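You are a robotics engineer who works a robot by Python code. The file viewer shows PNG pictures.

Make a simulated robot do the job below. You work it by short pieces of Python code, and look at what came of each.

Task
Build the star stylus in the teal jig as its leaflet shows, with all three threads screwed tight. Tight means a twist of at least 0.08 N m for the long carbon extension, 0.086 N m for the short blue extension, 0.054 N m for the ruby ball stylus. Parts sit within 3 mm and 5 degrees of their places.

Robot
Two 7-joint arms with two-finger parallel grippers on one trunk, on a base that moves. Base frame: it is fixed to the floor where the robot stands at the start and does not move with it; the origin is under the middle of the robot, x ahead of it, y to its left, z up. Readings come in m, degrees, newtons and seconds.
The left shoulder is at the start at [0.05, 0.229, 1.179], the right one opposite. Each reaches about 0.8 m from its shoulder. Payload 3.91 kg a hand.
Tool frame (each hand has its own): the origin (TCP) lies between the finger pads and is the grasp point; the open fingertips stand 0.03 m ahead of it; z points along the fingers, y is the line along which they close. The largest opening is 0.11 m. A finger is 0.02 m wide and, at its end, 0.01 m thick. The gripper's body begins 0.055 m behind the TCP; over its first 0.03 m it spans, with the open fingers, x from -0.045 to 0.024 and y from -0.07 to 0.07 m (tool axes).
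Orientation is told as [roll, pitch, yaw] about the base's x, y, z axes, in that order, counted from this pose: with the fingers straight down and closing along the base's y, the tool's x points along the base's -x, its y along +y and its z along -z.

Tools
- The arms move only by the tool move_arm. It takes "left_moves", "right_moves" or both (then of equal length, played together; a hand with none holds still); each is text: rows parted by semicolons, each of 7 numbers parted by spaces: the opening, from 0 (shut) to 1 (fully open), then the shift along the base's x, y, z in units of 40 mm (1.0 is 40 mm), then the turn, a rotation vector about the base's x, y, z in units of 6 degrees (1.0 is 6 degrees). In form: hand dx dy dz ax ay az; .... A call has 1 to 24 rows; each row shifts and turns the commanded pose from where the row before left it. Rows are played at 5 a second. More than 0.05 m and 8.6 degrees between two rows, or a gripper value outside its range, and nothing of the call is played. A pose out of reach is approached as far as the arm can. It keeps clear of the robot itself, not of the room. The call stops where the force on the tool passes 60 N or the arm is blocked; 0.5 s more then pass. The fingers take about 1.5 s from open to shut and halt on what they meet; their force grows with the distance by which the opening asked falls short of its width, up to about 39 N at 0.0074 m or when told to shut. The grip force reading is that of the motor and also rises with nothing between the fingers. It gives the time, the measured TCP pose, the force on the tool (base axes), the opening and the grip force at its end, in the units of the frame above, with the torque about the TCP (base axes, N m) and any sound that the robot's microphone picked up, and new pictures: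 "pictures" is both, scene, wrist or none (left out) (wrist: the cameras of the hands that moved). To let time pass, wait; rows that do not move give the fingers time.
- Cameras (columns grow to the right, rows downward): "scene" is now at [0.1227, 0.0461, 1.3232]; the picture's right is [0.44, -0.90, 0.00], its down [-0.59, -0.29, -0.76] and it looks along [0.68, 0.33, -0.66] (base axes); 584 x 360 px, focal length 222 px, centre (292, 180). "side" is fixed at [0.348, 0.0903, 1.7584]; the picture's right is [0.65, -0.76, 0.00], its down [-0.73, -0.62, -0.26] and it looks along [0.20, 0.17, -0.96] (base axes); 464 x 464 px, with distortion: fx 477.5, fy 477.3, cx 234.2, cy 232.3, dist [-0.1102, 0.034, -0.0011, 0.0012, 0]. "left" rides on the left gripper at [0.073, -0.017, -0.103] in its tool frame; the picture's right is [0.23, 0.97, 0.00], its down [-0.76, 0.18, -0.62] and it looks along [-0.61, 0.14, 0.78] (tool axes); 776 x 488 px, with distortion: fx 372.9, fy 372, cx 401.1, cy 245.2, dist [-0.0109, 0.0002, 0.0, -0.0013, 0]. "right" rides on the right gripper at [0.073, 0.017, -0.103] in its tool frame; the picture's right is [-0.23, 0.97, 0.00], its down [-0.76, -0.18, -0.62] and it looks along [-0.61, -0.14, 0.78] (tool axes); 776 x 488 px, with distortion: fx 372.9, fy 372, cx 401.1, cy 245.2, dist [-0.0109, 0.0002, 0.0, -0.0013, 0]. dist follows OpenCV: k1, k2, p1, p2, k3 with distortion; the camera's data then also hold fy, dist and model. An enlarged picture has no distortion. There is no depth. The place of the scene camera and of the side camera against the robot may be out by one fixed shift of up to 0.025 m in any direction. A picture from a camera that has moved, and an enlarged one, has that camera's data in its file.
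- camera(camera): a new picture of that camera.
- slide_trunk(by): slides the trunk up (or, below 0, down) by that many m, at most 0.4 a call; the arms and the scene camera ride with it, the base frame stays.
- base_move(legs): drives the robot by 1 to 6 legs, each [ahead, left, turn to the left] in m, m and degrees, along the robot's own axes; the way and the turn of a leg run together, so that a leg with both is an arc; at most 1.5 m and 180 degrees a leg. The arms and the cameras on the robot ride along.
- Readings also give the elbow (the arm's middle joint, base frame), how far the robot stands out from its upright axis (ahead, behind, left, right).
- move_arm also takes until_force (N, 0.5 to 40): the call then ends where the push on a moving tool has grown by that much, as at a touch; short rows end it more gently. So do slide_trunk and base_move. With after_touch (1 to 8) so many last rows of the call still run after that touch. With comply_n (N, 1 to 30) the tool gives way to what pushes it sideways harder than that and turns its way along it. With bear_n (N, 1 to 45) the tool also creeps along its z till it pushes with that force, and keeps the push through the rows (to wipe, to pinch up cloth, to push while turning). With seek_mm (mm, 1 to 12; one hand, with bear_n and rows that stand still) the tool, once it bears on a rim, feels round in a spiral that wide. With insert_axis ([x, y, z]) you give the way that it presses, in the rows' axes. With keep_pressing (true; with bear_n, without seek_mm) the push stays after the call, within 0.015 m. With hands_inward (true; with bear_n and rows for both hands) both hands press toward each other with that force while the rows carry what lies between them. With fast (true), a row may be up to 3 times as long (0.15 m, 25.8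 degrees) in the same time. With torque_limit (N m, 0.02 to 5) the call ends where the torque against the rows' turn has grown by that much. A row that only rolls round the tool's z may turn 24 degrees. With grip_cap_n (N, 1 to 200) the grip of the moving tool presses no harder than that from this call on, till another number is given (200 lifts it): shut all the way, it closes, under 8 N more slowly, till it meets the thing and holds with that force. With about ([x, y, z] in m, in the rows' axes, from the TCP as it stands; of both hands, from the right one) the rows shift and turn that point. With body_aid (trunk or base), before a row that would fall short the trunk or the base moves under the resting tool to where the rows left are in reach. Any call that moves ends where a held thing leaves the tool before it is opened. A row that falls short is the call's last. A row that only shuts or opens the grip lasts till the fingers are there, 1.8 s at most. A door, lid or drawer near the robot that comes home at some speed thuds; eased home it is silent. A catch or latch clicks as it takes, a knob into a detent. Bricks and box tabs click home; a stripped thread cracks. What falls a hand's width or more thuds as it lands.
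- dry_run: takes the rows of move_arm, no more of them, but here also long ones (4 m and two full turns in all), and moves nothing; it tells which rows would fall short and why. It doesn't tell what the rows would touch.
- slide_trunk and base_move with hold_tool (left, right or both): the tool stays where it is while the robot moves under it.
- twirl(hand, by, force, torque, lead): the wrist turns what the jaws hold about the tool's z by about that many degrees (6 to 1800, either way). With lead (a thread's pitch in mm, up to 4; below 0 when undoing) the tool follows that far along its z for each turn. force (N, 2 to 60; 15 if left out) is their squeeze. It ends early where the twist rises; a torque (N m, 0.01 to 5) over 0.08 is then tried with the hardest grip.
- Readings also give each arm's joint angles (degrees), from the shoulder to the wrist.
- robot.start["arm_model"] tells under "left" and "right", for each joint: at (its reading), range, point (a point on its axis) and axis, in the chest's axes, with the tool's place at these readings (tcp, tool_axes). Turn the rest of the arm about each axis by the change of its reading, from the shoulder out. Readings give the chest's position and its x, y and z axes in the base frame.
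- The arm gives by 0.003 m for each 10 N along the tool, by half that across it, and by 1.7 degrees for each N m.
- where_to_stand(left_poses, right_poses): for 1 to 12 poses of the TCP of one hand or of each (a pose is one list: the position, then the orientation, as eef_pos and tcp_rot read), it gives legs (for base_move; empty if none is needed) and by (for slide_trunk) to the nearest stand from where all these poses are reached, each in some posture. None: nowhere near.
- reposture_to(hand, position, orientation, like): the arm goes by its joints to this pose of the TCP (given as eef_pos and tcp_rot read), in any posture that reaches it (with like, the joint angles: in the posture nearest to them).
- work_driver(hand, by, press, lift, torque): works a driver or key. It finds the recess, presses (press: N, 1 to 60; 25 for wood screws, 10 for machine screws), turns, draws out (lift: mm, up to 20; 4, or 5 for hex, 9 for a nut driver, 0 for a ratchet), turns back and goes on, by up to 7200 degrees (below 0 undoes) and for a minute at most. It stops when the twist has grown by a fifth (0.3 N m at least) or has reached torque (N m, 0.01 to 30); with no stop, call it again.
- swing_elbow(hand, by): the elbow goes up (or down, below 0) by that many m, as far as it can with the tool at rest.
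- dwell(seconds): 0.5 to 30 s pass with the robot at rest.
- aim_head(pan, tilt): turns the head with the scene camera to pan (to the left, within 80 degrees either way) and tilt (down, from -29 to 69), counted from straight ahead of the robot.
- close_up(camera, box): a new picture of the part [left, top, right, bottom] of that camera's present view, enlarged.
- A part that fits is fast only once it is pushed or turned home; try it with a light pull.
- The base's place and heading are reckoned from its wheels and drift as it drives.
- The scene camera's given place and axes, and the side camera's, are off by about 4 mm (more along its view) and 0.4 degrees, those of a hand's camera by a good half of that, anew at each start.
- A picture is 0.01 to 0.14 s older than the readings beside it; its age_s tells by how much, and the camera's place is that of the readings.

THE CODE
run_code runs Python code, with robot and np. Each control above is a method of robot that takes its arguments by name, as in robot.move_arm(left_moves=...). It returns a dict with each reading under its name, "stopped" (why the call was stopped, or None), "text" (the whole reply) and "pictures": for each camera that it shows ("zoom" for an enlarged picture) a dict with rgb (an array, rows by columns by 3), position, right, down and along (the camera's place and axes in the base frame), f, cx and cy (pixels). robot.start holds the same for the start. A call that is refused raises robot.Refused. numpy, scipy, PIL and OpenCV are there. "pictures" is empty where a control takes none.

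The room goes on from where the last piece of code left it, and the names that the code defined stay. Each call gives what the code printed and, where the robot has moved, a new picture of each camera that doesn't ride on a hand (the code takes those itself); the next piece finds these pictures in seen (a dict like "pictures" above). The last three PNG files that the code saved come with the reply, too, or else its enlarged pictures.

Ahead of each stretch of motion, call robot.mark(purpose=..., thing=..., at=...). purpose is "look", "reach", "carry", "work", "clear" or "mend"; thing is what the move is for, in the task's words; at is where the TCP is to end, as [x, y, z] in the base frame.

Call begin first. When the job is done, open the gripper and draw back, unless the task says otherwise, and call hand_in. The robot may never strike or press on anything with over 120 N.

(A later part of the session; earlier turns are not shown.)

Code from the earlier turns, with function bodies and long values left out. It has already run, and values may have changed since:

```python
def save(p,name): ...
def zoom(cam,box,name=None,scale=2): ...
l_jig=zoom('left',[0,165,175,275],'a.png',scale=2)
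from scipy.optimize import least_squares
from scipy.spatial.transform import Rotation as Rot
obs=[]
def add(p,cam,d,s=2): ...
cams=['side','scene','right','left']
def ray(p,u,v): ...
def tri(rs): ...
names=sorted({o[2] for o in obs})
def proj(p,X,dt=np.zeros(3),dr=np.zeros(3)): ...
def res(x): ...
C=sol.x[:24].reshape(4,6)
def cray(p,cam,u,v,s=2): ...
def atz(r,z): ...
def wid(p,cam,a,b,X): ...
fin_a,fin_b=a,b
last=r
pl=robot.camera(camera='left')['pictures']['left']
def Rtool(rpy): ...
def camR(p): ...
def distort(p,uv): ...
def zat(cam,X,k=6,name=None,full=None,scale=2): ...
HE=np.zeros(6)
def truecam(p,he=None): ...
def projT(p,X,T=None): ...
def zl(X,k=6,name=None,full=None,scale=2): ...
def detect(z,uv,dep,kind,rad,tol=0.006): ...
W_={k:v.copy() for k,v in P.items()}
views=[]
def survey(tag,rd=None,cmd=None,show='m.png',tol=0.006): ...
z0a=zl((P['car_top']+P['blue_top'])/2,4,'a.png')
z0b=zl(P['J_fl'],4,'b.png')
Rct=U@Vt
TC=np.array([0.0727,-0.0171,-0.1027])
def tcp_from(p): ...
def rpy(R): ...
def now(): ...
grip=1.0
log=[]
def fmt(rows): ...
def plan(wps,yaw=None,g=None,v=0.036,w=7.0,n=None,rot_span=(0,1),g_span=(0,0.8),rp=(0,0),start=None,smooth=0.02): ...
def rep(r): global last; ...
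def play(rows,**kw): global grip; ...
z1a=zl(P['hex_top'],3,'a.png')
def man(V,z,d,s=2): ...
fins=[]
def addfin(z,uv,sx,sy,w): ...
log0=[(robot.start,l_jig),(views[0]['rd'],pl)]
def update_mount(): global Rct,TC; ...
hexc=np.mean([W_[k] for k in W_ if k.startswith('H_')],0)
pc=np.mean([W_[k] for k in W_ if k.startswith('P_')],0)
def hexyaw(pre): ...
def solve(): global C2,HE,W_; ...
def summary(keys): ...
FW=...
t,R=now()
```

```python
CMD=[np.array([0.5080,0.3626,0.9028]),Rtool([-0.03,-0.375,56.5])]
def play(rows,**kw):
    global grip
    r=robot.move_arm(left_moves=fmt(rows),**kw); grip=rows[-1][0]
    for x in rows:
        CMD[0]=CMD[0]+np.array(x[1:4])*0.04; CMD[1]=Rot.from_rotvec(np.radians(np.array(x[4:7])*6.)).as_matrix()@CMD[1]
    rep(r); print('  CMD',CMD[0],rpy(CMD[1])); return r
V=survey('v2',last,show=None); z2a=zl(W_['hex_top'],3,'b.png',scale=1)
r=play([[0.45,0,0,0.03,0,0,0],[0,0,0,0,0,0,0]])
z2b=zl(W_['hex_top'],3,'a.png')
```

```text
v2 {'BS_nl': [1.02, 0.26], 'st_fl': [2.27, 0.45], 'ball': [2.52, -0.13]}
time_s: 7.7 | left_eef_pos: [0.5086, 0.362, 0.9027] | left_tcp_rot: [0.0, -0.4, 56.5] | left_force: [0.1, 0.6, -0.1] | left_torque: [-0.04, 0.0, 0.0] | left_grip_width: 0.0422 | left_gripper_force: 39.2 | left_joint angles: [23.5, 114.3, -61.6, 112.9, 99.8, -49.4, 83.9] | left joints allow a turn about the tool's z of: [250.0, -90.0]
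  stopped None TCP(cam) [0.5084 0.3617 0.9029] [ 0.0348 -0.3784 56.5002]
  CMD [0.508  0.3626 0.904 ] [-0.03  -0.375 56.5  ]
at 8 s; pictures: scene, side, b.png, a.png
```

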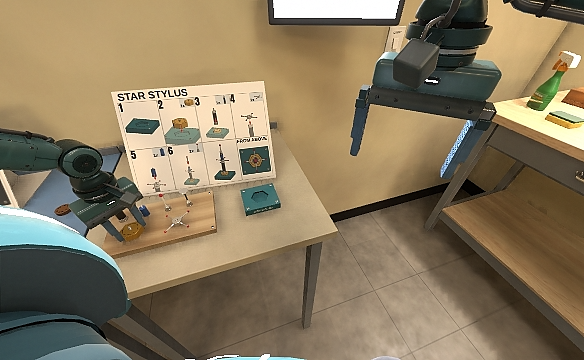

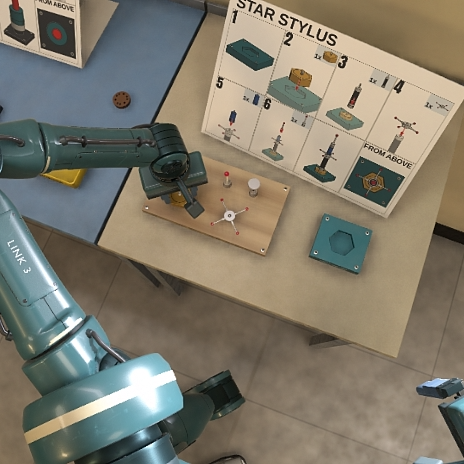

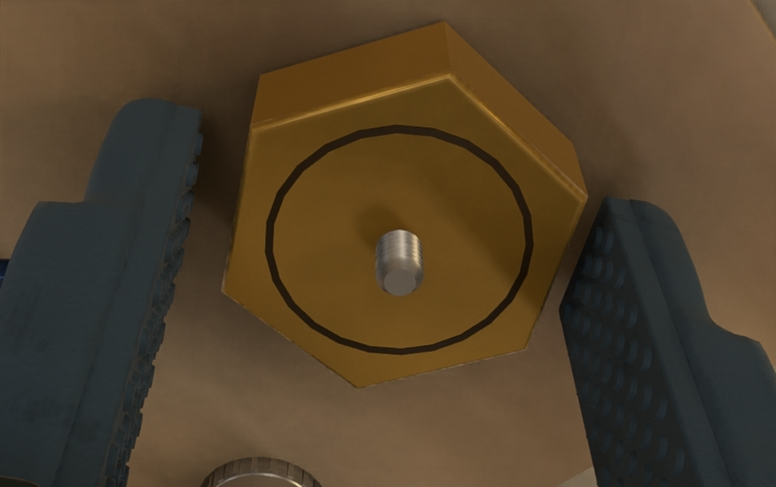

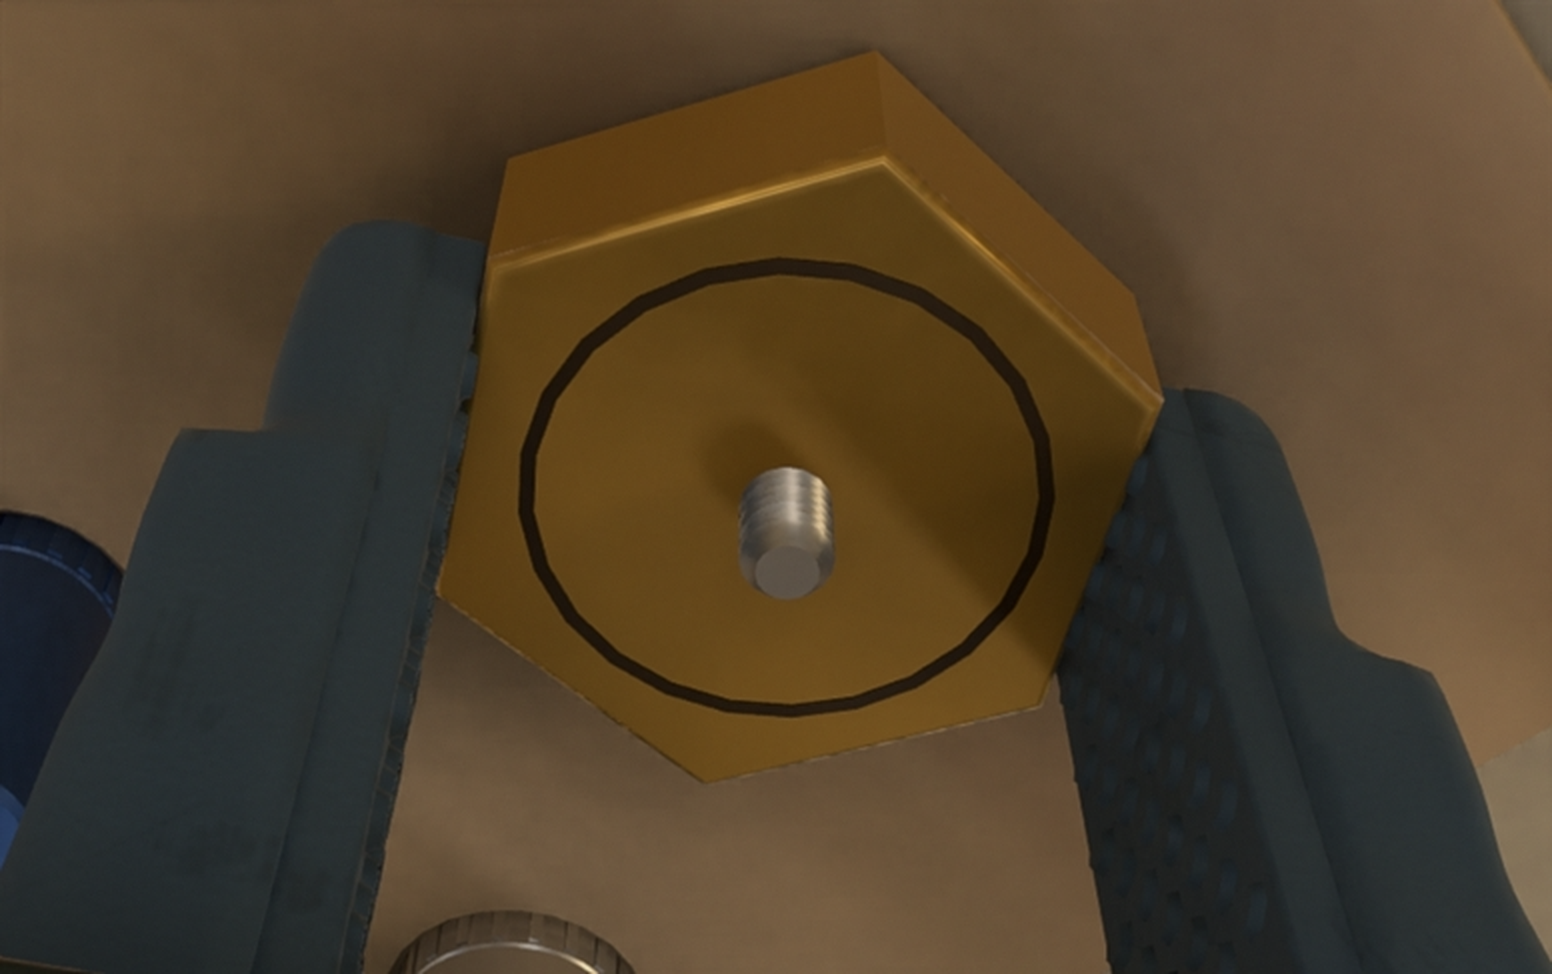

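```python
man(views[2],z2a,dict(hex_stud=(399.5,282),H_nr=(451,72.5),H_r=(250,126.5),H_fr=(221,290.5),H_fl=(359,389),H_l=(528,350),H_nl=(589,196)),s=1)
V3=survey('v3',last,show='m.png')
def pnp(V,st=0.001,sr=0.4,pr=True,Wd=None):
    Wd=Wd or W_
    t,R=tcp_from(V['full']); oc=TC+Rct@HE[:3]; Rc=Rct@Rot.from_rotvec(HE[3:]).as_matrix()
    ks=[k for k in V['pts'] if k in Wd]; X=np.array([Wd[k] for k in ks]); uv=np.array([V['pts'][k] for k in ks])
    def pose(x):
        R2=Rot.from_rotvec(x[3:]).as_matrix()@R; w=np.array([0,0,-0.19]); return t+x[:3]+R@w-R2@w,R2
    def f(x):
        t2,R2=pose(x); q=(X-t2-R2@oc)@(R2@Rc); d=uv*q[:,2:]-q[:,:2]
        return np.r_[(d/(0.00008+0.0002*q[:,2:])).ravel(),x[:3]/st,x[3:]/np.radians(sr)]
    s=least_squares(f,np.zeros(6),x_scale=1e-3); t2,R2=pose(s.x)
    if pr: print(V['tag'],'n',len(ks),'true',t2,rpy(R2),'| minus read',np.round((t2-t)*1000,2),np.round(rpy(R2)-rpy(R),2),'chi',np.round(np.sqrt(np.mean(s.fun[:-6]**2)),2))
    return t2,R2
for V in views: pnp(V)
for V in views: print(V['full']['position'],V['full']['age_s'])
print(z2a['position'],z2b['position'],[l[1]['position'] for l in log])
```

```text
v3 {'BS_nl': [0.9, 0.03], 'st_fl': [1.44, 0.17], 'ball': [1.51, -0.12]}
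v0 n 23 true [0.5358 0.2428 1.1526] [  0.0369  -0.1619 -25.3407] | minus read [-0.03 -0.02 -0.01] [-0.   -0.    0.01] chi 0.53
v1 n 10 true [0.5104 0.3591 0.9451] [ 0.0929  0.4693 55.6792] | minus read [0.07 0.12 0.01] [-0.01  0.09 -0.05] chi 0.68
v2 n 10 true [0.5097 0.3605 0.9028] [-0.0005 -0.2821 56.0791] | minus read [ 1.28 -1.1   0.85] [-0.07  0.1   0.04] chi 1.1
v3 n 3 true [0.5092 0.3611 0.9034] [-0.0738 -0.3312 56.4856] | minus read [ 0.86 -0.57  0.43] [-0.11  0.05 -0.01] chi 0.25
[0.4628 0.2581 1.2553] 0.046
[0.4846 0.2899 1.0484] 0.015
[0.4822 0.2913 1.0043] 0.02
[0.4827 0.2912 1.0053] 0.041
[0.4822 0.2913 1.0043] [0.4827 0.2912 1.0053] [array([0.4846, 0.2899, 1.0484]), array([0.4822, 0.2913, 1.0043]), array([0.4827, 0.2912, 1.0053])]
at 8 s; pictures: m.png
```

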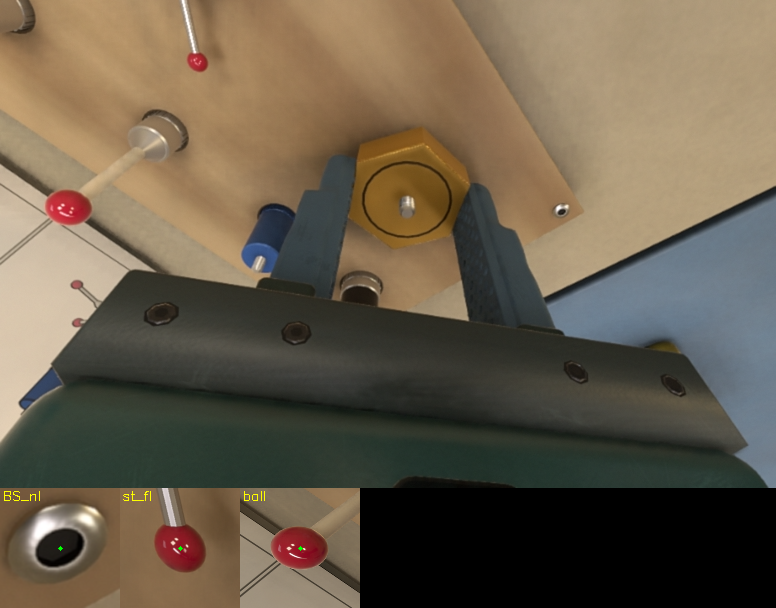

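```python
import inspect
src=None
def solve(verbose=True):
    global HE,W_,C2
    nm=sorted(set(names)|{k for V in views for k in V['pts']}); nv=len(views); idx={k:i for i,k in enumerate(nm)}
    init=np.array([W_[k] for k in nm])
    lev=[[idx[k] for k in nm if k.startswith(pre)] for pre in ('S_','BS_','J_','B_','P_','H_')]+[[idx[k] for k in nm if k[:3] in('Jb_','Bb_')]]
    pre=[(tcp_from(V['full']),[idx[k] for k in V['pts']],np.array(list(V['pts'].values()))) for V in views]
    def f(x,parts=False):
        x=x*1e-3
        he=x[:6]; c=x[6:30].reshape(4,6); fe=x[30:33]; vn=x[33:33+6*nv].reshape(nv,6); Q=init+x[33+6*nv:].reshape(-1,3); r=[];rv=[]
        for p,ci,ii,uv in grp: r.append(((proj(p,Q[ii],c[ci,:3],c[ci,3:])-uv)/0.6).ravel())
        r.append((c[:,:3]/np.array([.013,.013,.004,.004])[:,None]).ravel()); r.append(c[:,3:].ravel()/np.radians(0.35))
        o=TC+Rct@he[:3]; R=Rct@Rot.from_rotvec(he[3:]).as_matrix(); rf=[]; dR=Rot.from_rotvec(vn[:,3:]).as_matrix()
        for ((t,Rt),ii,uv),e,D in zip(pre,vn,dR):
            if not ii: continue
            R2=D@Rt; q=(Q[ii]-t-e[:3]-R2@o)@(R2@R); d=uv*q[:,2:]-q[:,:2]
            rv.append(d.ravel()); r.append((d/(0.00008+0.0002*q[:,2:])).ravel())
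        r.append(vn[:,:3].ravel()/0.0007); r.append(vn[:,3:].ravel()/np.radians(0.08))
        for ii in lev: r.append((Q[ii,2]-Q[ii,2].mean())/0.0002)
        for uv,sx,sy,w in fins:
            q=(np.array([sx*(0.01+fe[0]),sy*(w/2+fe[1]),0.03+fe[2]])-o)@R; rf+=list(uv*q[2]-q[:2])
        r.append(np.array(rf)/0.0004); r.append((fe-[0,0.0005,0])/0.0005); r.append(he[:3]/0.003); r.append(he[3:]/np.radians(0.25)); r.append((Q-init).ravel()/0.1)
        if parts: return np.concatenate(rv),np.array(rf),vn,fe
        return np.concatenate(r)
    grp={}
    for p,cam,k,u,v in obs: grp.setdefault(id(p),[p,cams.index(cam),[],[]]); grp[id(p)][2].append(idx[k]); grp[id(p)][3].append((u,v))
    grp=[(p,ci,ii,np.array(uv)) for p,ci,ii,uv in grp.values()]
    x=np.r_[HE,C.ravel(),np.zeros(3+6*nv),0*init.ravel()]*1e3
    for it in range(2):
        r0=f(x); J=np.stack([(f(x+1e-3*e)-r0)/1e-3 for e in np.eye(len(x))],1); dx=np.linalg.solve(J.T@J,-J.T@r0); x=x+dx
    a,b,vn,fe=f(x,True); x=x*1e-3
    HE=x[:6]; C2=x[6:30].reshape(4,6); W_.update(dict(zip(nm,init+x[33+6*nv:].reshape(-1,3))))
    print('cam in tool',(TC+Rct@HE[:3])*1000,'rot',np.degrees(Rct@HE[3:]),'rms mm %.3f max %.2f'%(a.std()*1000,np.abs(a).max()*1000),'fin rms %.2f'%(b.std()*1000),'fe',fe*1000,'vn rms',vn[:,:3].std(0)*1000,np.degrees(vn[:,3:].std(0)))
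update_mount(); solve(); summary(['hex_stud','B_fr','car_top','car_stud','blue_top','ball','st_top'])
for V in views: pnp(V)
def camtool(): return TC+Rct@HE[:3],Rct@Rot.from_rotvec(HE[3:]).as_matrix()
def nrm(z,uv,s=2): return (np.array(uv,float)/s-[z['cx'],z['cy']])/z['f']
def inhand(z,d,ref,s=2):
    V=dict(tag='held',full=views[-1]['full'],pts={k:nrm(z,uv,s) for k,uv in d.items()})
    t,R=pnp(V,st=0.01,sr=1.0); print(' ref in tool',R.T@(ref-t)*1000); return R.T@(ref-t),R
hexc=np.mean([W_[k] for k in W_ if k.startswith('H_')],0)
hex_t,hex_R=inhand(z2b,dict(H_nr=(885,154),H_r=(488,259),H_fr=(433,594),H_fl=(705,785),H_l=(1043,709),H_nl=(1166,400),hex_stud=(786,572)),hexc)
```

```text
TC [ 0.0725 -0.0171 -0.1028] [0.0007 0.0005 0.001 ] 5
cam in tool [  74.748   -19.3304 -102.5961] rot [0.0693 0.0431 0.0781] rms mm 0.074 max 0.23 fin rms 0.13 fe [-0.1571  0.7503 -0.0077] vn rms [0.4536 0.4216 0.2872] [0.0121 0.0144 0.0316]
tcp [0.5088 0.3617 0.903 ] [ 0.0135 -0.3854 56.5329]
hex [0.5083 0.3609 0.8813] pocket [0.6385 0.0607 0.8697] [0.6385 0.0607 0.871 ] 56.137406865542715 49.388600029844476
{'hex_stud': [0.5084, 0.3611, 0.8892], 'B_fr': [0.6659, 0.2086, 0.8653], 'car_top': [0.5522, 0.4121, 0.9386], 'car_stud': [0.5526, 0.4125, 0.9555], 'blue_top': [0.5704, 0.3602, 0.8921], 'ball': [0.5886, 0.3084, 0.9197], 'st_top': [0.5373, 0.2586, 0.8832]}
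v0 n 23 true [0.5358 0.2426 1.1526] [  0.0145  -0.1976 -25.2884] | minus read [-0.13  0.17 -0.15] [-0.   -0.03  0.03] chi 0.52
v1 n 10 true [0.5101 0.3597 0.9448] [ 0.124   0.4118 55.7087] | minus read [-0.64  0.69 -0.33] [ 0.05  0.04 -0.05] chi 0.62
v2 n 10 true [0.5093 0.3611 0.9025] [ 0.0098 -0.3542 56.1024] | minus read [ 0.53 -0.51  0.46] [-0.04  0.04  0.03] chi 0.68
v3 n 3 true [0.509  0.3617 0.903 ] [-0.0089 -0.3713 56.5157] | minus read [0.22 0.03 0.01] [-0.02  0.01 -0.02] chi 0.13
held n 7 true [0.5086 0.3613 0.9024] [ 0.0843 -0.1862 56.0806] | minus read [-0.2  -0.37 -0.6 ] [ 0.07  0.2  -0.45] chi 1.03
 ref in tool [ 0.6113 -0.0535 21.0479]
at 8 s; pictures: none, as the robot has not moved
```

```python
CMD[0]=CMD[0]+[0.001,-0.0012,-0.0003]
JC=np.mean([W_[k] for k in W_ if k.startswith('S_')],0)
Rg=Rtool([0,0,49.4]); off=Rg@np.array([0.0006,0,0]); xy=JC[:2]-off[:2]
robot.mark(purpose="carry",thing="hex base into the teal jig",at=[xy[0],xy[1],0.9015])
c=CMD[0]
rows=plan([[c[0],c[1]-0.002,0.965],[xy[0],xy[1],0.965],[xy[0],xy[1],0.914]],yaw=49.4,start=CMD,smooth=0.035,rot_span=(0.15,0.85))
r=play(rows)
V=survey('v4',r); pnp(V)
z4=zl(JC+[0,0,0.01],2.5,'a.png')
```

```text
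time_s: 11.2 | left_eef_pos: [0.6387, 0.0607, 0.9134] | left_tcp_rot: [0.2, 0.1, 49.2] | left_force: [-0.3, -0.8, -0.2] | left_torque: [0.01, 0.0, -0.03] | left_grip_width: 0.0422 | left_gripper_force: 38.6 | left_joint angles: [52.5, 49.0, -49.1, 90.6, 66.3, -100.3, 105.5] | left joints allow a turn about the tool's z of: [280.0, -70.0]
  stopped None TCP(cam) [0.6388 0.0606 0.9149] [ 0.1813 -0.0719 49.2844]
  CMD [0.6389 0.0612 0.914 ] [ 0.   0.  49.4]
v4 {'S_fl': [0.28, 0.28], 'S_fr': [0.37, 0.43], 'S_nl': [0.27, 0.21], 'S_nr': [0.31, 0.42], 'BS_nr': [-0.16, 0.07], 'st_nr': [0.14, 0.15]}
v4 n 6 true [0.639  0.0602 0.915 ] [ 0.2432  0.1232 49.265 ] | minus read [ 0.21 -0.42  0.12] [ 0.06  0.2  -0.02] chi 0.59
at 11 s; pictures: scene, side, m.png, a.png
```

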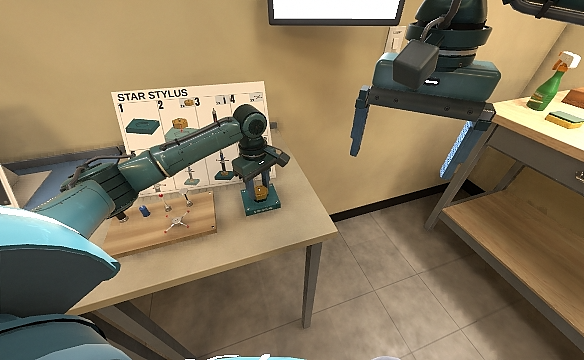

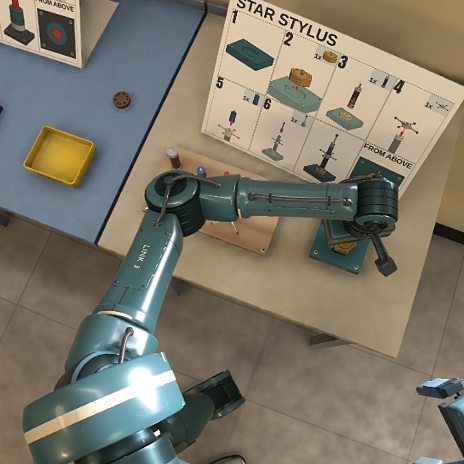

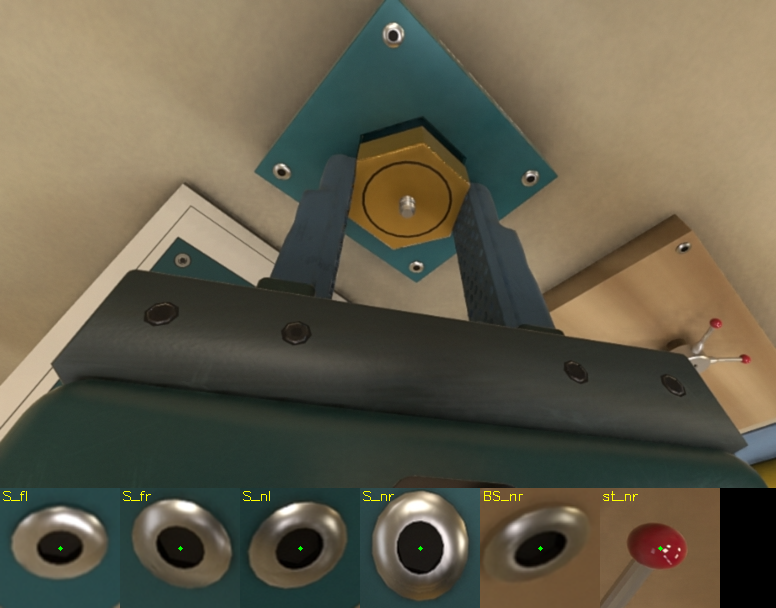

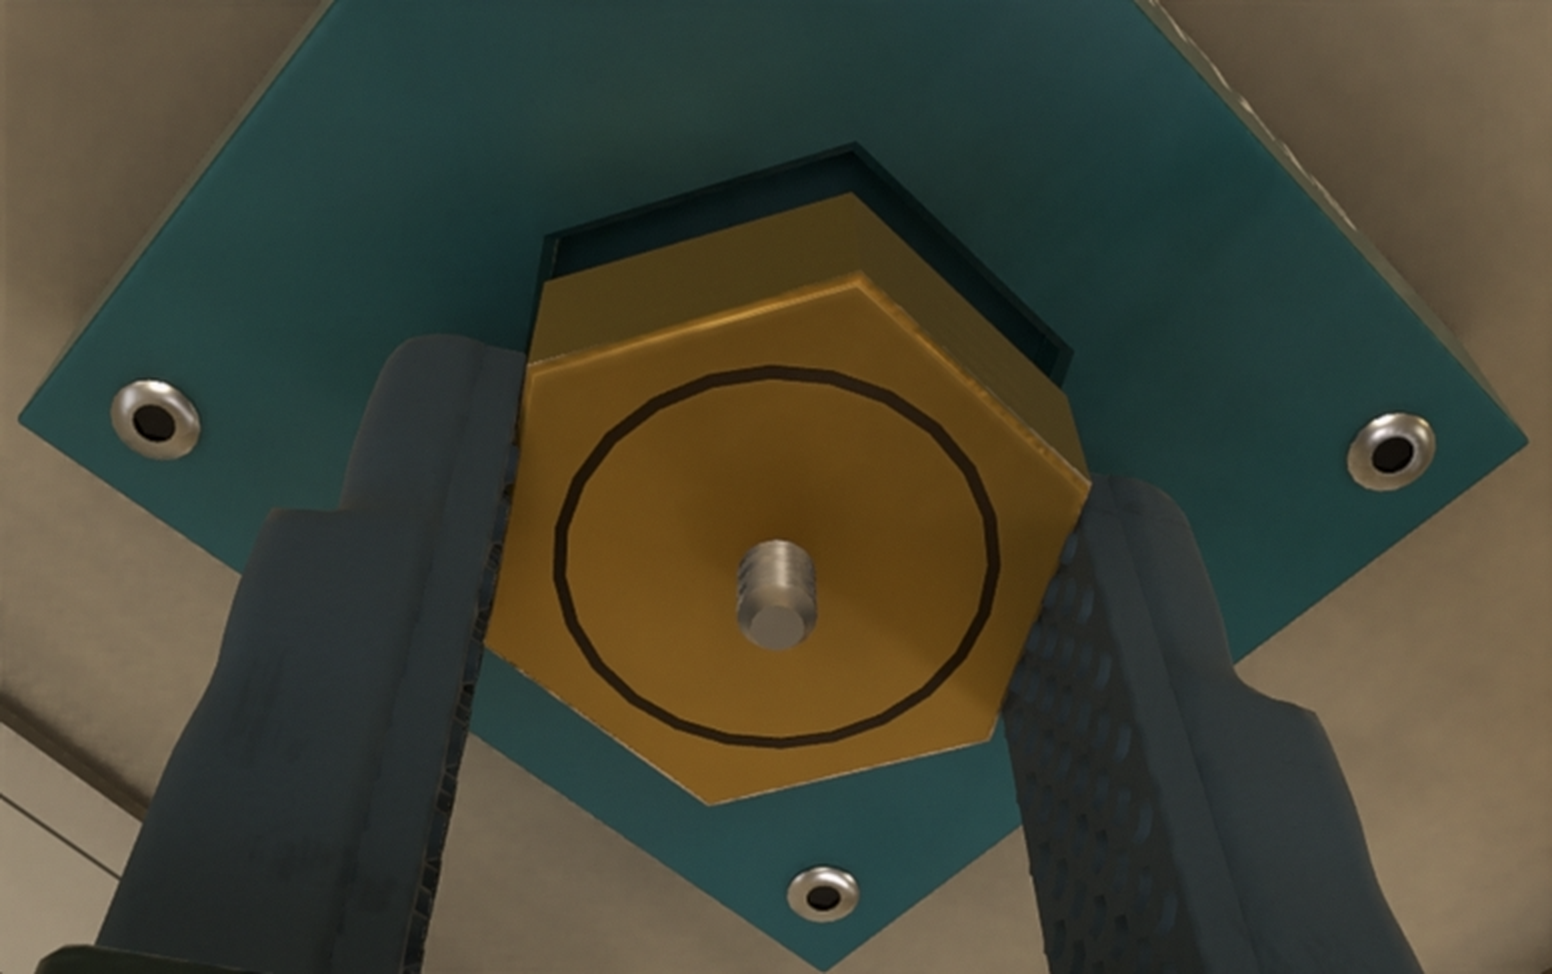

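```python
man(views[-1],z4,dict(P_nr=(857,141),P_r=(545,236),P_nl=(1075,351),J_fr=(17,421),J_nl=(1530,441),J_fl=(823,972)))
rows=[[0,0,0.02,-0.08,0,0,0],[0,0,0,-0.08,0,0,0]]+[[0,0,0,-0.045,0,0,0]]*5
r=play(rows,until_force=5)
V=survey('v5',r); t,R=pnp(V)
z5=zl(JC+[0,0,0.01],2.5,'a.png',scale=1); z=zat('scene',JC+[0,0,0.01],6,'b.png')
```

```text
time_s: 12.8 | left_eef_pos: [0.6383, 0.0627, 0.9004] | left_tcp_rot: [0.1, 0.1, 49.2] | left_force: [-1.0, 0.4, 2.1] | left_torque: [-0.04, -0.09, -0.01] | left_grip_width: 0.0422 | left_gripper_force: 38.9 | left_joint angles: [51.0, 48.9, -49.4, 90.0, 65.4, -98.5, 105.0] | left joints allow a turn about the tool's z of: [280.0, -80.0]
  stopped None TCP(cam) [0.6389 0.0621 0.8995] [ 0.2369  0.02   49.2868]
  CMD [0.6389 0.062  0.8986] [ 0.   0.  49.4]
v5 {'S_fl': [0.28, -0.3], 'S_fr': [0.81, 0.07], 'S_nl': [0.0, -0.04], 'S_nr': [0.44, 0.52], 'BS_nr': [-0.82, -0.24], 'st_nr': [-0.57, -0.35]}
v5 n 6 true [0.639  0.0614 0.9006] [ 0.2315  0.1914 49.2932] | minus read [ 0.09 -0.69  1.13] [-0.01  0.17  0.01] chi 0.63
at 13 s; pictures: scene, side, m.png, a.png, b.png
```

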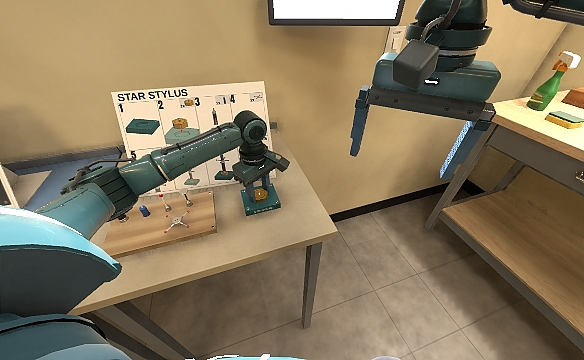

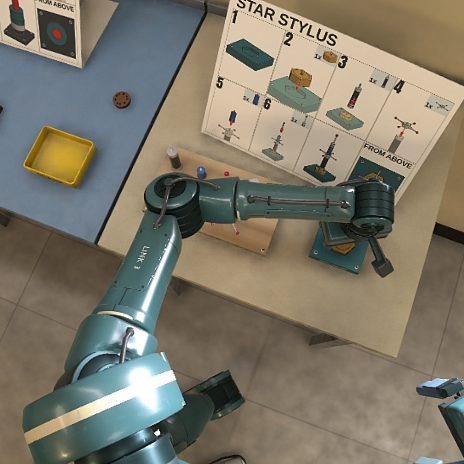

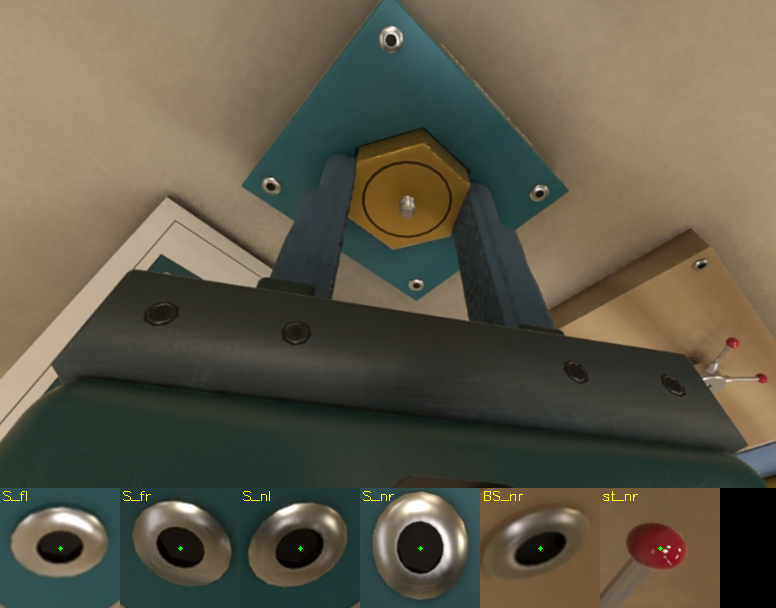

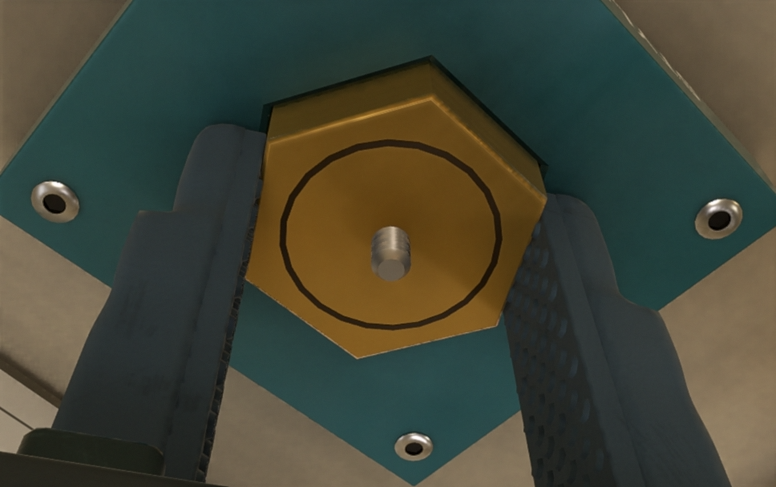

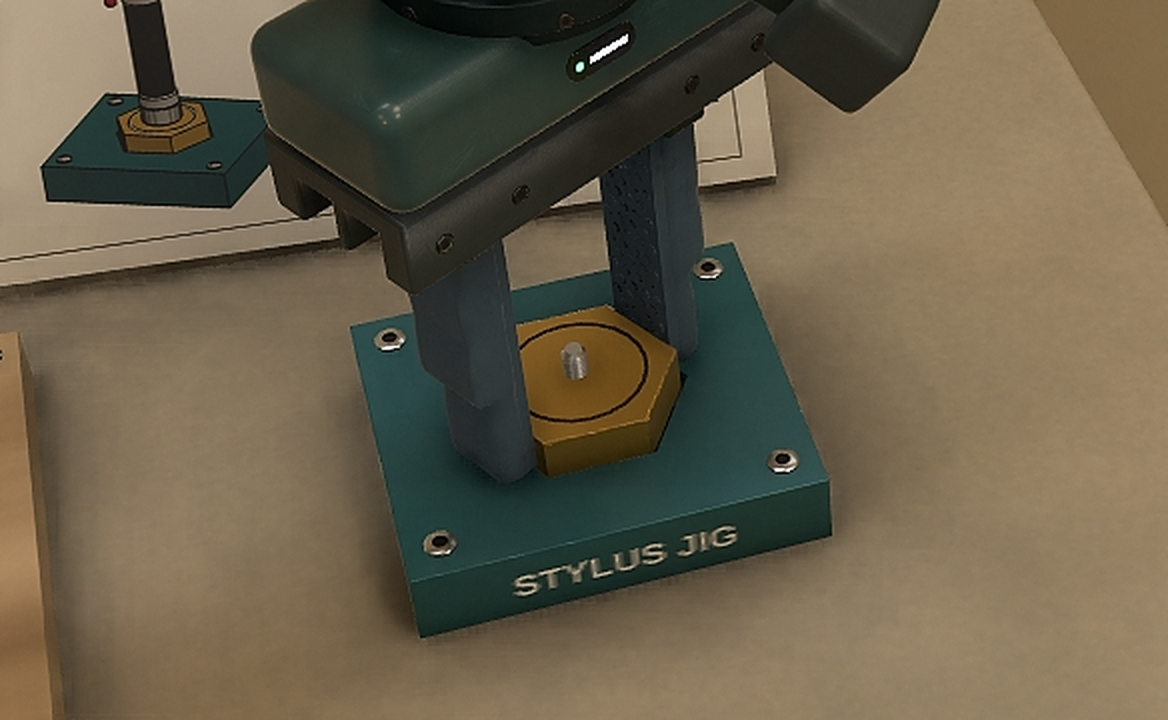

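```python
robot.mark(purpose="clear",thing="hex base",at=[0.639,0.061,0.93])
robot.move_arm(left_moves="0.47 0 0 0 0 0 0"); grip=0.47
cp=np.array([0.5522,0.4121,0.9386])
robot.mark(purpose="reach",thing="long carbon extension",at=cp.tolist())
c=CMD[0]
rows=plan([[c[0],c[1],0.985],[cp[0],cp[1],1.015],cp],yaw=49.4,g=0.33,g_span=(0.15,0.7),start=CMD,smooth=0.04)
r=play(rows)
V=survey('v6',r); t,R=pnp(V)
z6=zl(cp-[0,0,0.025],2.2,'a.png')
```

```text
time_s: 17.2 | left_eef_pos: [0.5522, 0.4129, 0.9366] | left_tcp_rot: [0.1, -0.2, 49.1] | left_force: [0.2, -0.3, -0.4] | left_torque: [0.01, -0.03, 0.02] | left_grip_width: 0.0365 | left_gripper_force: 0.0 | left_joint angles: [47.1, 109.1, -70.5, 98.7, 100.1, -66.9, 64.5] | left joints allow a turn about the tool's z of: [230.0, -110.0]
  stopped None TCP(cam) [0.5519 0.4126 0.9381] [ 0.1134 -0.2809 49.0736]
  CMD [0.5522 0.4121 0.9386] [ 0.   0.  49.4]
v6 {'BS_nl': [0.54, 0.96]}
v6 n 1 true [0.5522 0.4118 0.938 ] [-0.032 -0.197 49.139] | minus read [ 0.22 -0.75 -0.09] [-0.15  0.08  0.07] chi 0.02
at 17 s; pictures: scene, side, m.png, a.png
```

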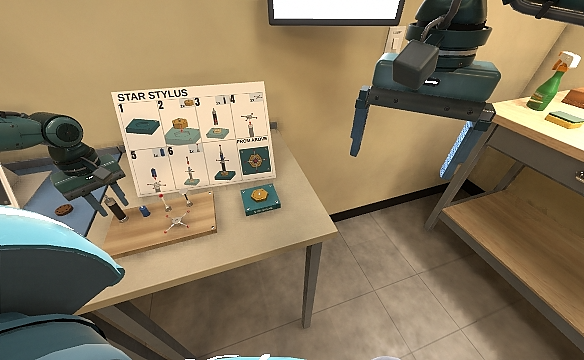

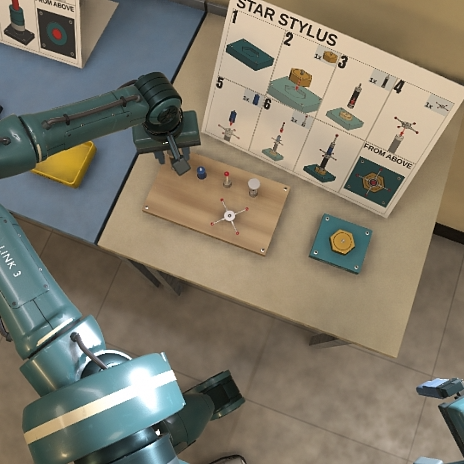

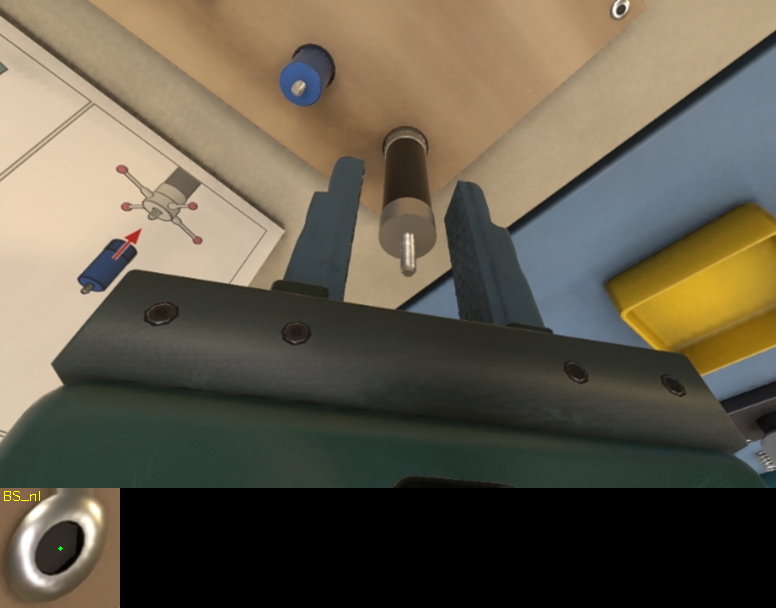

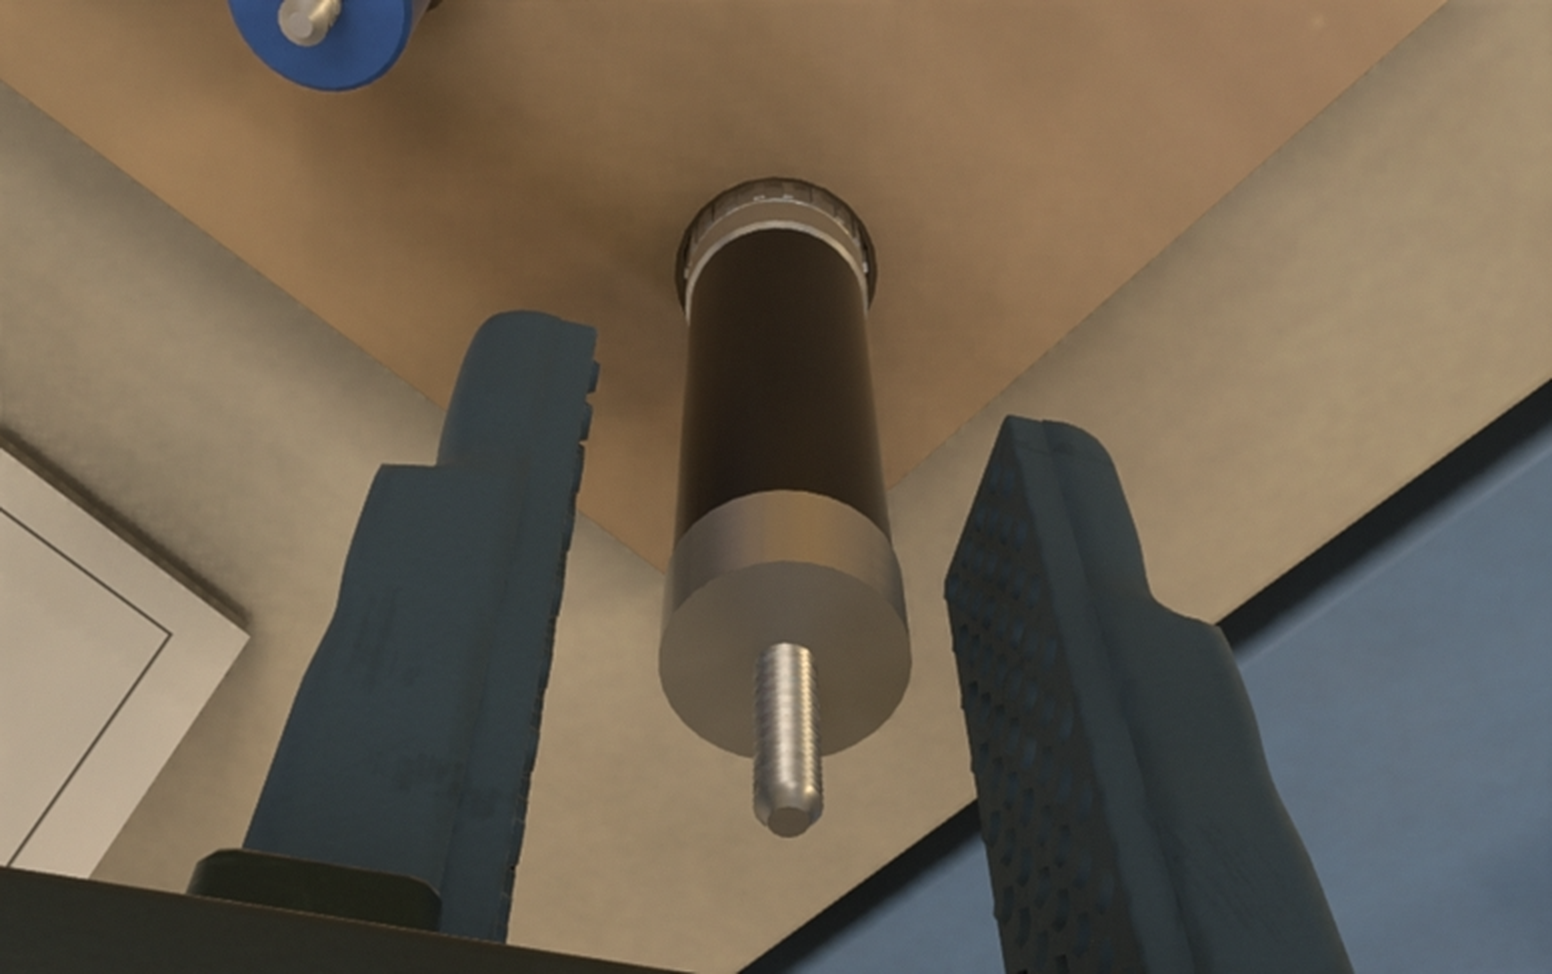

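```python
def circ_center(z,pts,zplane,T,s=2):
    # centre and radius of a level circle from points on its outline
    t,R=T; oc,Rc=camtool(); o=t+R@oc; Q=[]
    for uv in pts:
        d=R@Rc@np.r_[nrm(z,uv,s),1]; Q.append((o+d*(zplane-o[2])/d[2])[:2])
    Q=np.array(Q); m=Q.mean(0); A=np.c_[2*(Q-m),np.ones(len(Q))]; x=np.linalg.lstsq(A,((Q-m)**2).sum(1),rcond=None)[0]
    c=np.r_[m+x[:2],zplane]; q=(c-o)@(R@Rc)
    return c,np.sqrt(x[2]+x[0]**2+x[1]**2),q[:2]/q[2]
V=views[-1]
man(V,z6,dict(car_stud=(788.5,822),blue_stud=(303,27)))
c,rad,uv=circ_center(z6,[(785,561),(658,660),(912,660),(690,724),(880,724),(750,754),(825,753),(680,604),(890,604)],0.9386,(t,R)); print(c,rad); V['pts']['car_top']=uv
addfin(z6,(1007,413),1,1,.0365);addfin(z6,(943,585),-1,1,.0365);addfin(z6,(597,327),1,-1,.0365)
addfin(z2a,(2*607,2*195),1,1,.0532);addfin(z2a,(2*558.5,2*312),-1,1,.0532);addfin(z2a,(2*201.5,2*109),1,-1,.0532)
update_mount(); solve(); summary(['car_top','car_stud','blue_top','blue_stud','ball','st_top'])
t,R=pnp(V,sr=0.15)
for k in ('car_top','car_stud'): print(k,R.T@(W_[k]-t)*1000)
c,rad,uv=circ_center(z6,[(776,177),(675,265),(877,265),(683,305),(869,302),(700,212),(852,212)],0.8653,(t,R)); print('hole',c,rad,R.T@(c-t)*1000)
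z6b=zl(W_['blue_top'],4,'b.png',scale=1)
s_hex=zoom('side',[302,203,382,283],'a.png'); c_hex=zat('scene',JC+[0,0,0.01],6,'c.png')
```

```text
[0.5522 0.4121 0.9386] 0.009868611775471029
TC [ 0.0726 -0.0173 -0.103 ] [0.0006 0.0006 0.001 ] 8
cam in tool [  74.8763  -19.5689 -102.6384] rot [0.0133 0.0478 0.0579] rms mm 0.071 max 0.24 fin rms 0.11 fe [-0.1515  0.7882 -0.0276] vn rms [0.3498 0.4886 0.3966] [0.0171 0.0254 0.0243]
tcp [0.5519 0.4127 0.9378] [ 0.0971 -0.2394 49.0555]
hex [0.5082 0.3612 0.8811] pocket [0.6383 0.0612 0.8695] [0.6383 0.0612 0.8707] 56.15476080993231 49.38725619264056
{'car_top': [0.5522, 0.4124, 0.9381], 'car_stud': [0.5524, 0.4128, 0.9555], 'blue_top': [0.5703, 0.3606, 0.8919], 'blue_stud': [0.5705, 0.3608, 0.8986], 'ball': [0.5885, 0.3088, 0.9195], 'st_top': [0.5372, 0.2589, 0.883]}
v6 n 4 true [0.552  0.412  0.9376] [ 0.0378 -0.2444 49.0238] | minus read [ 0.14 -0.73 -0.26] [-0.06 -0.01 -0.03] chi 0.68
car_top [-0.4282  0.206  -0.5392]
car_stud [ -0.9896   0.2567 -17.902 ]
hole [0.5523 0.4123 0.8653] 0.01135409366386311 [-0.0943 -0.0753 72.2905]
at 17 s; pictures: b.png, a.png, c.png
```

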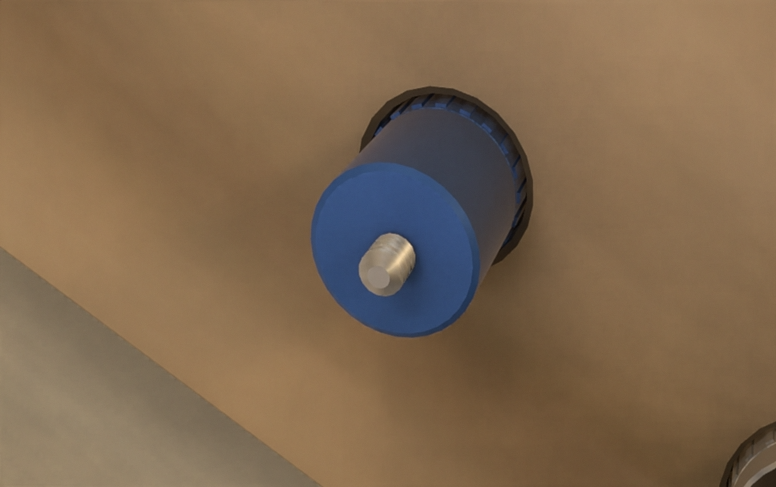

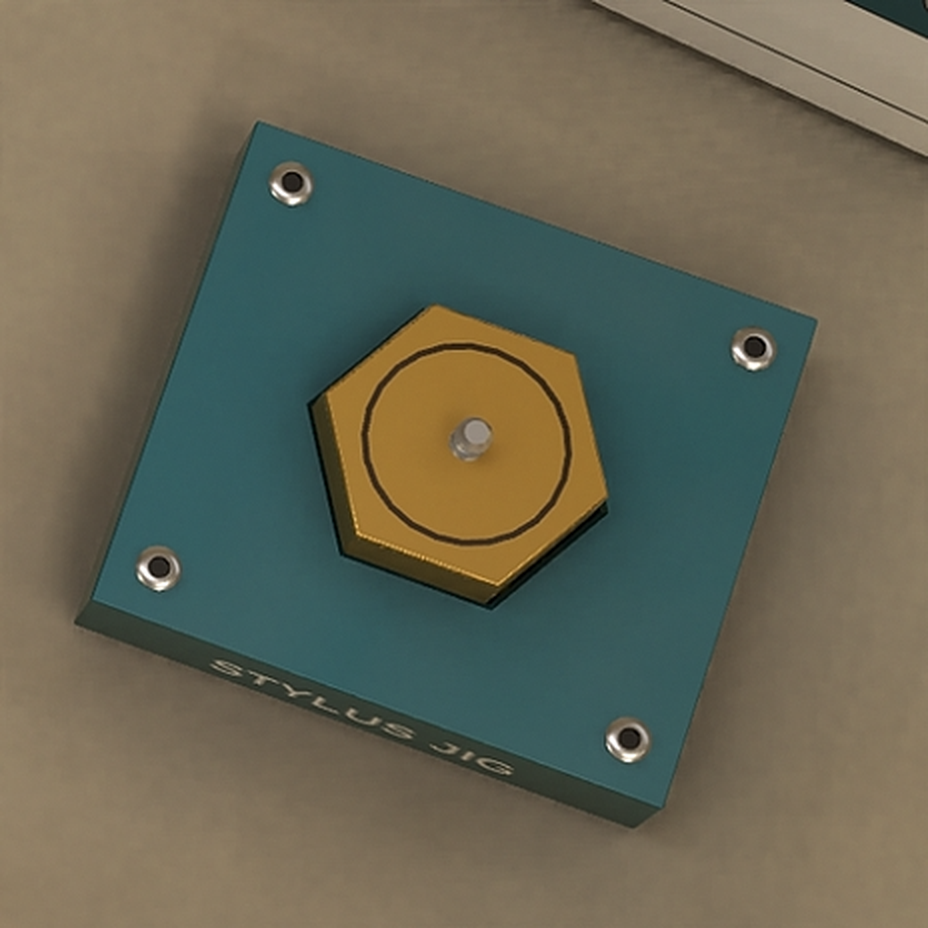

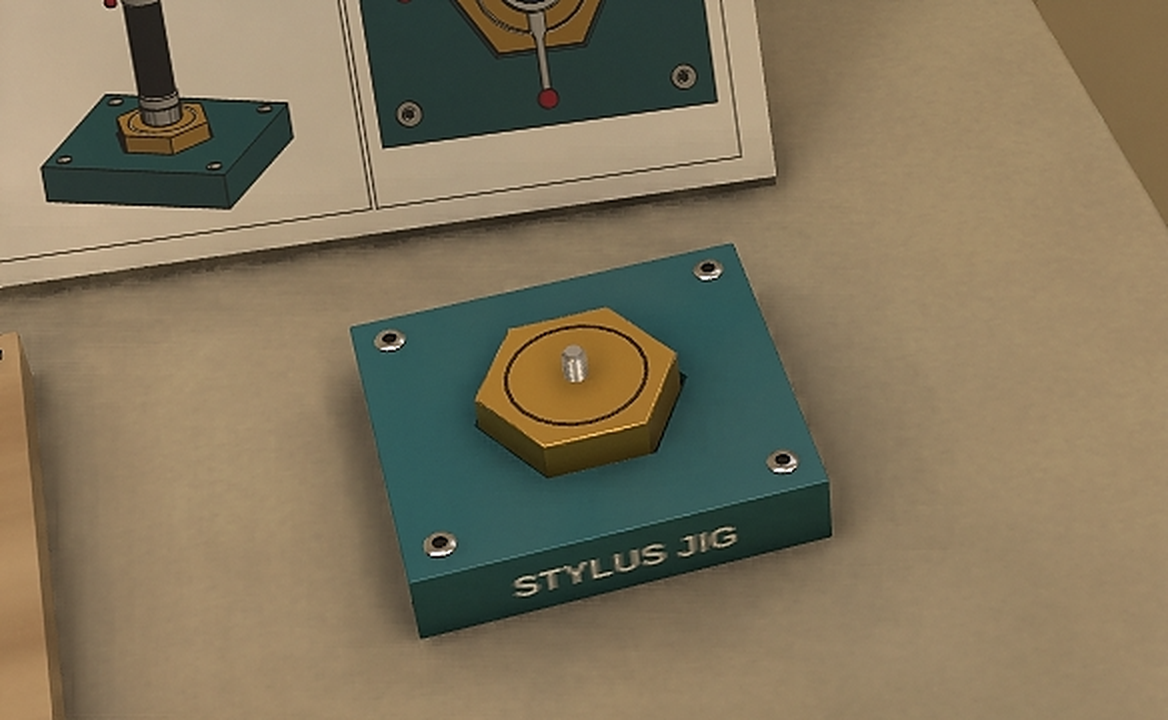

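```python
man(views[-1],z6b,dict(blue_stud=(378,277.5)),s=1)
c,rad,uv=circ_center(z6b,[(380,163),(311,235),(410,337),(480,262),(455,198),(335,298),(330,183),(462,316)],0.8919,(t,R),s=1); print(c,rad); views[-1]['pts']['blue_top']=uv
def sray(p,u,v,s=2,i=0):
    o,d=ray(p,u/s,v/s); return o+C2[i,:3],Rot.from_rotvec(C2[i,3:]).apply(d)
print('stud',atz(sray(s_hex,477,431.5),0.887),atz(sray(s_hex,466.5,444),0.879))
JC=np.mean([W_[k] for k in W_ if k.startswith('S_')],0)
r=play([[0,0,0,0,0,0,0]])
assert 0.016<r['left_grip_width']<0.022
robot.mark(purpose="carry",thing="long carbon extension",at=[JC[0],JC[1],0.965])
c=CMD[0]
rows=plan([[c[0],c[1],1.04],[JC[0],JC[1],1.035],[JC[0]-0.0001,JC[1]+0.0008,0.976]],yaw=49.4,start=CMD,smooth=0.045)
r=play(rows)
V=survey('v7',r); t,R=pnp(V,sr=0.15)
z7=zl(t-[0,0,0.04],2.2,'a.png'); z=zat('scene',JC+[0,0,0.03],6,'b.png')
```

```text
[0.5702 0.3605 0.8919] 0.007975218955192966
stud [0.6382 0.0617 0.887 ] [0.6381 0.0616 0.879 ]
time_s: 18.0 | left_eef_pos: [0.5521, 0.413, 0.9365] | left_tcp_rot: [0.1, -0.2, 49.1] | left_force: [0.7, 0.0, -0.7] | left_mean force: [0.09, 0.16, -0.05] | left_torque: [0.02, 0.0, -0.02] | left_grip_width: 0.0187 | left_gripper_force: 39.5 | left_joint angles: [47.1, 109.1, -70.5, 98.7, 100.1, -66.9, 64.5] | left joints allow a turn about the tool's z of: [230.0, -110.0]
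  stopped None TCP(cam) [0.5518 0.4127 0.9377] [ 0.1031 -0.241  49.0504]
  CMD [0.5522 0.4121 0.9386] [ 0.   0.  49.4]
time_s: 21.8 | left_eef_pos: [0.637, 0.0635, 0.9753] | left_tcp_rot: [-0.1, 0.1, 49.2] | left_force: [0.0, 0.3, -0.3] | left_torque: [0.03, -0.01, -0.01] | left_grip_width: 0.0187 | left_gripper_force: 39.3 | left_joint angles: [68.7, 54.3, -62.8, 92.8, 78.1, -99.9, 109.2] | left joints allow a turn about the tool's z of: [280.0, -60.0]
  stopped None TCP(cam) [0.6373 0.0629 0.9755] [-0.1252  0.0831 49.2125]
  CMD [0.6382 0.062  0.976 ] [ 0.   0.  49.4]
v7 {'S_fr': [1.17, 0.2], 'S_nl': [1.45, 0.2], 'S_nr': [1.29, 0.1], 'BS_nl': [1.59, 0.2], 'BS_nr': [1.52, 0.29], 'st_fr': [1.42, 0.33], 'st_nl': [2.01, 0.4], 'st_nr': [1.43, 0.25]}
v7 n 8 true [0.6384 0.0622 0.9749] [-0.124   0.0227 49.1983] | minus read [ 1.07 -0.69 -0.55] [ 0.   -0.06 -0.01] chi 0.86
at 22 s; pictures: scene, side, m.png, a.png, b.png
```

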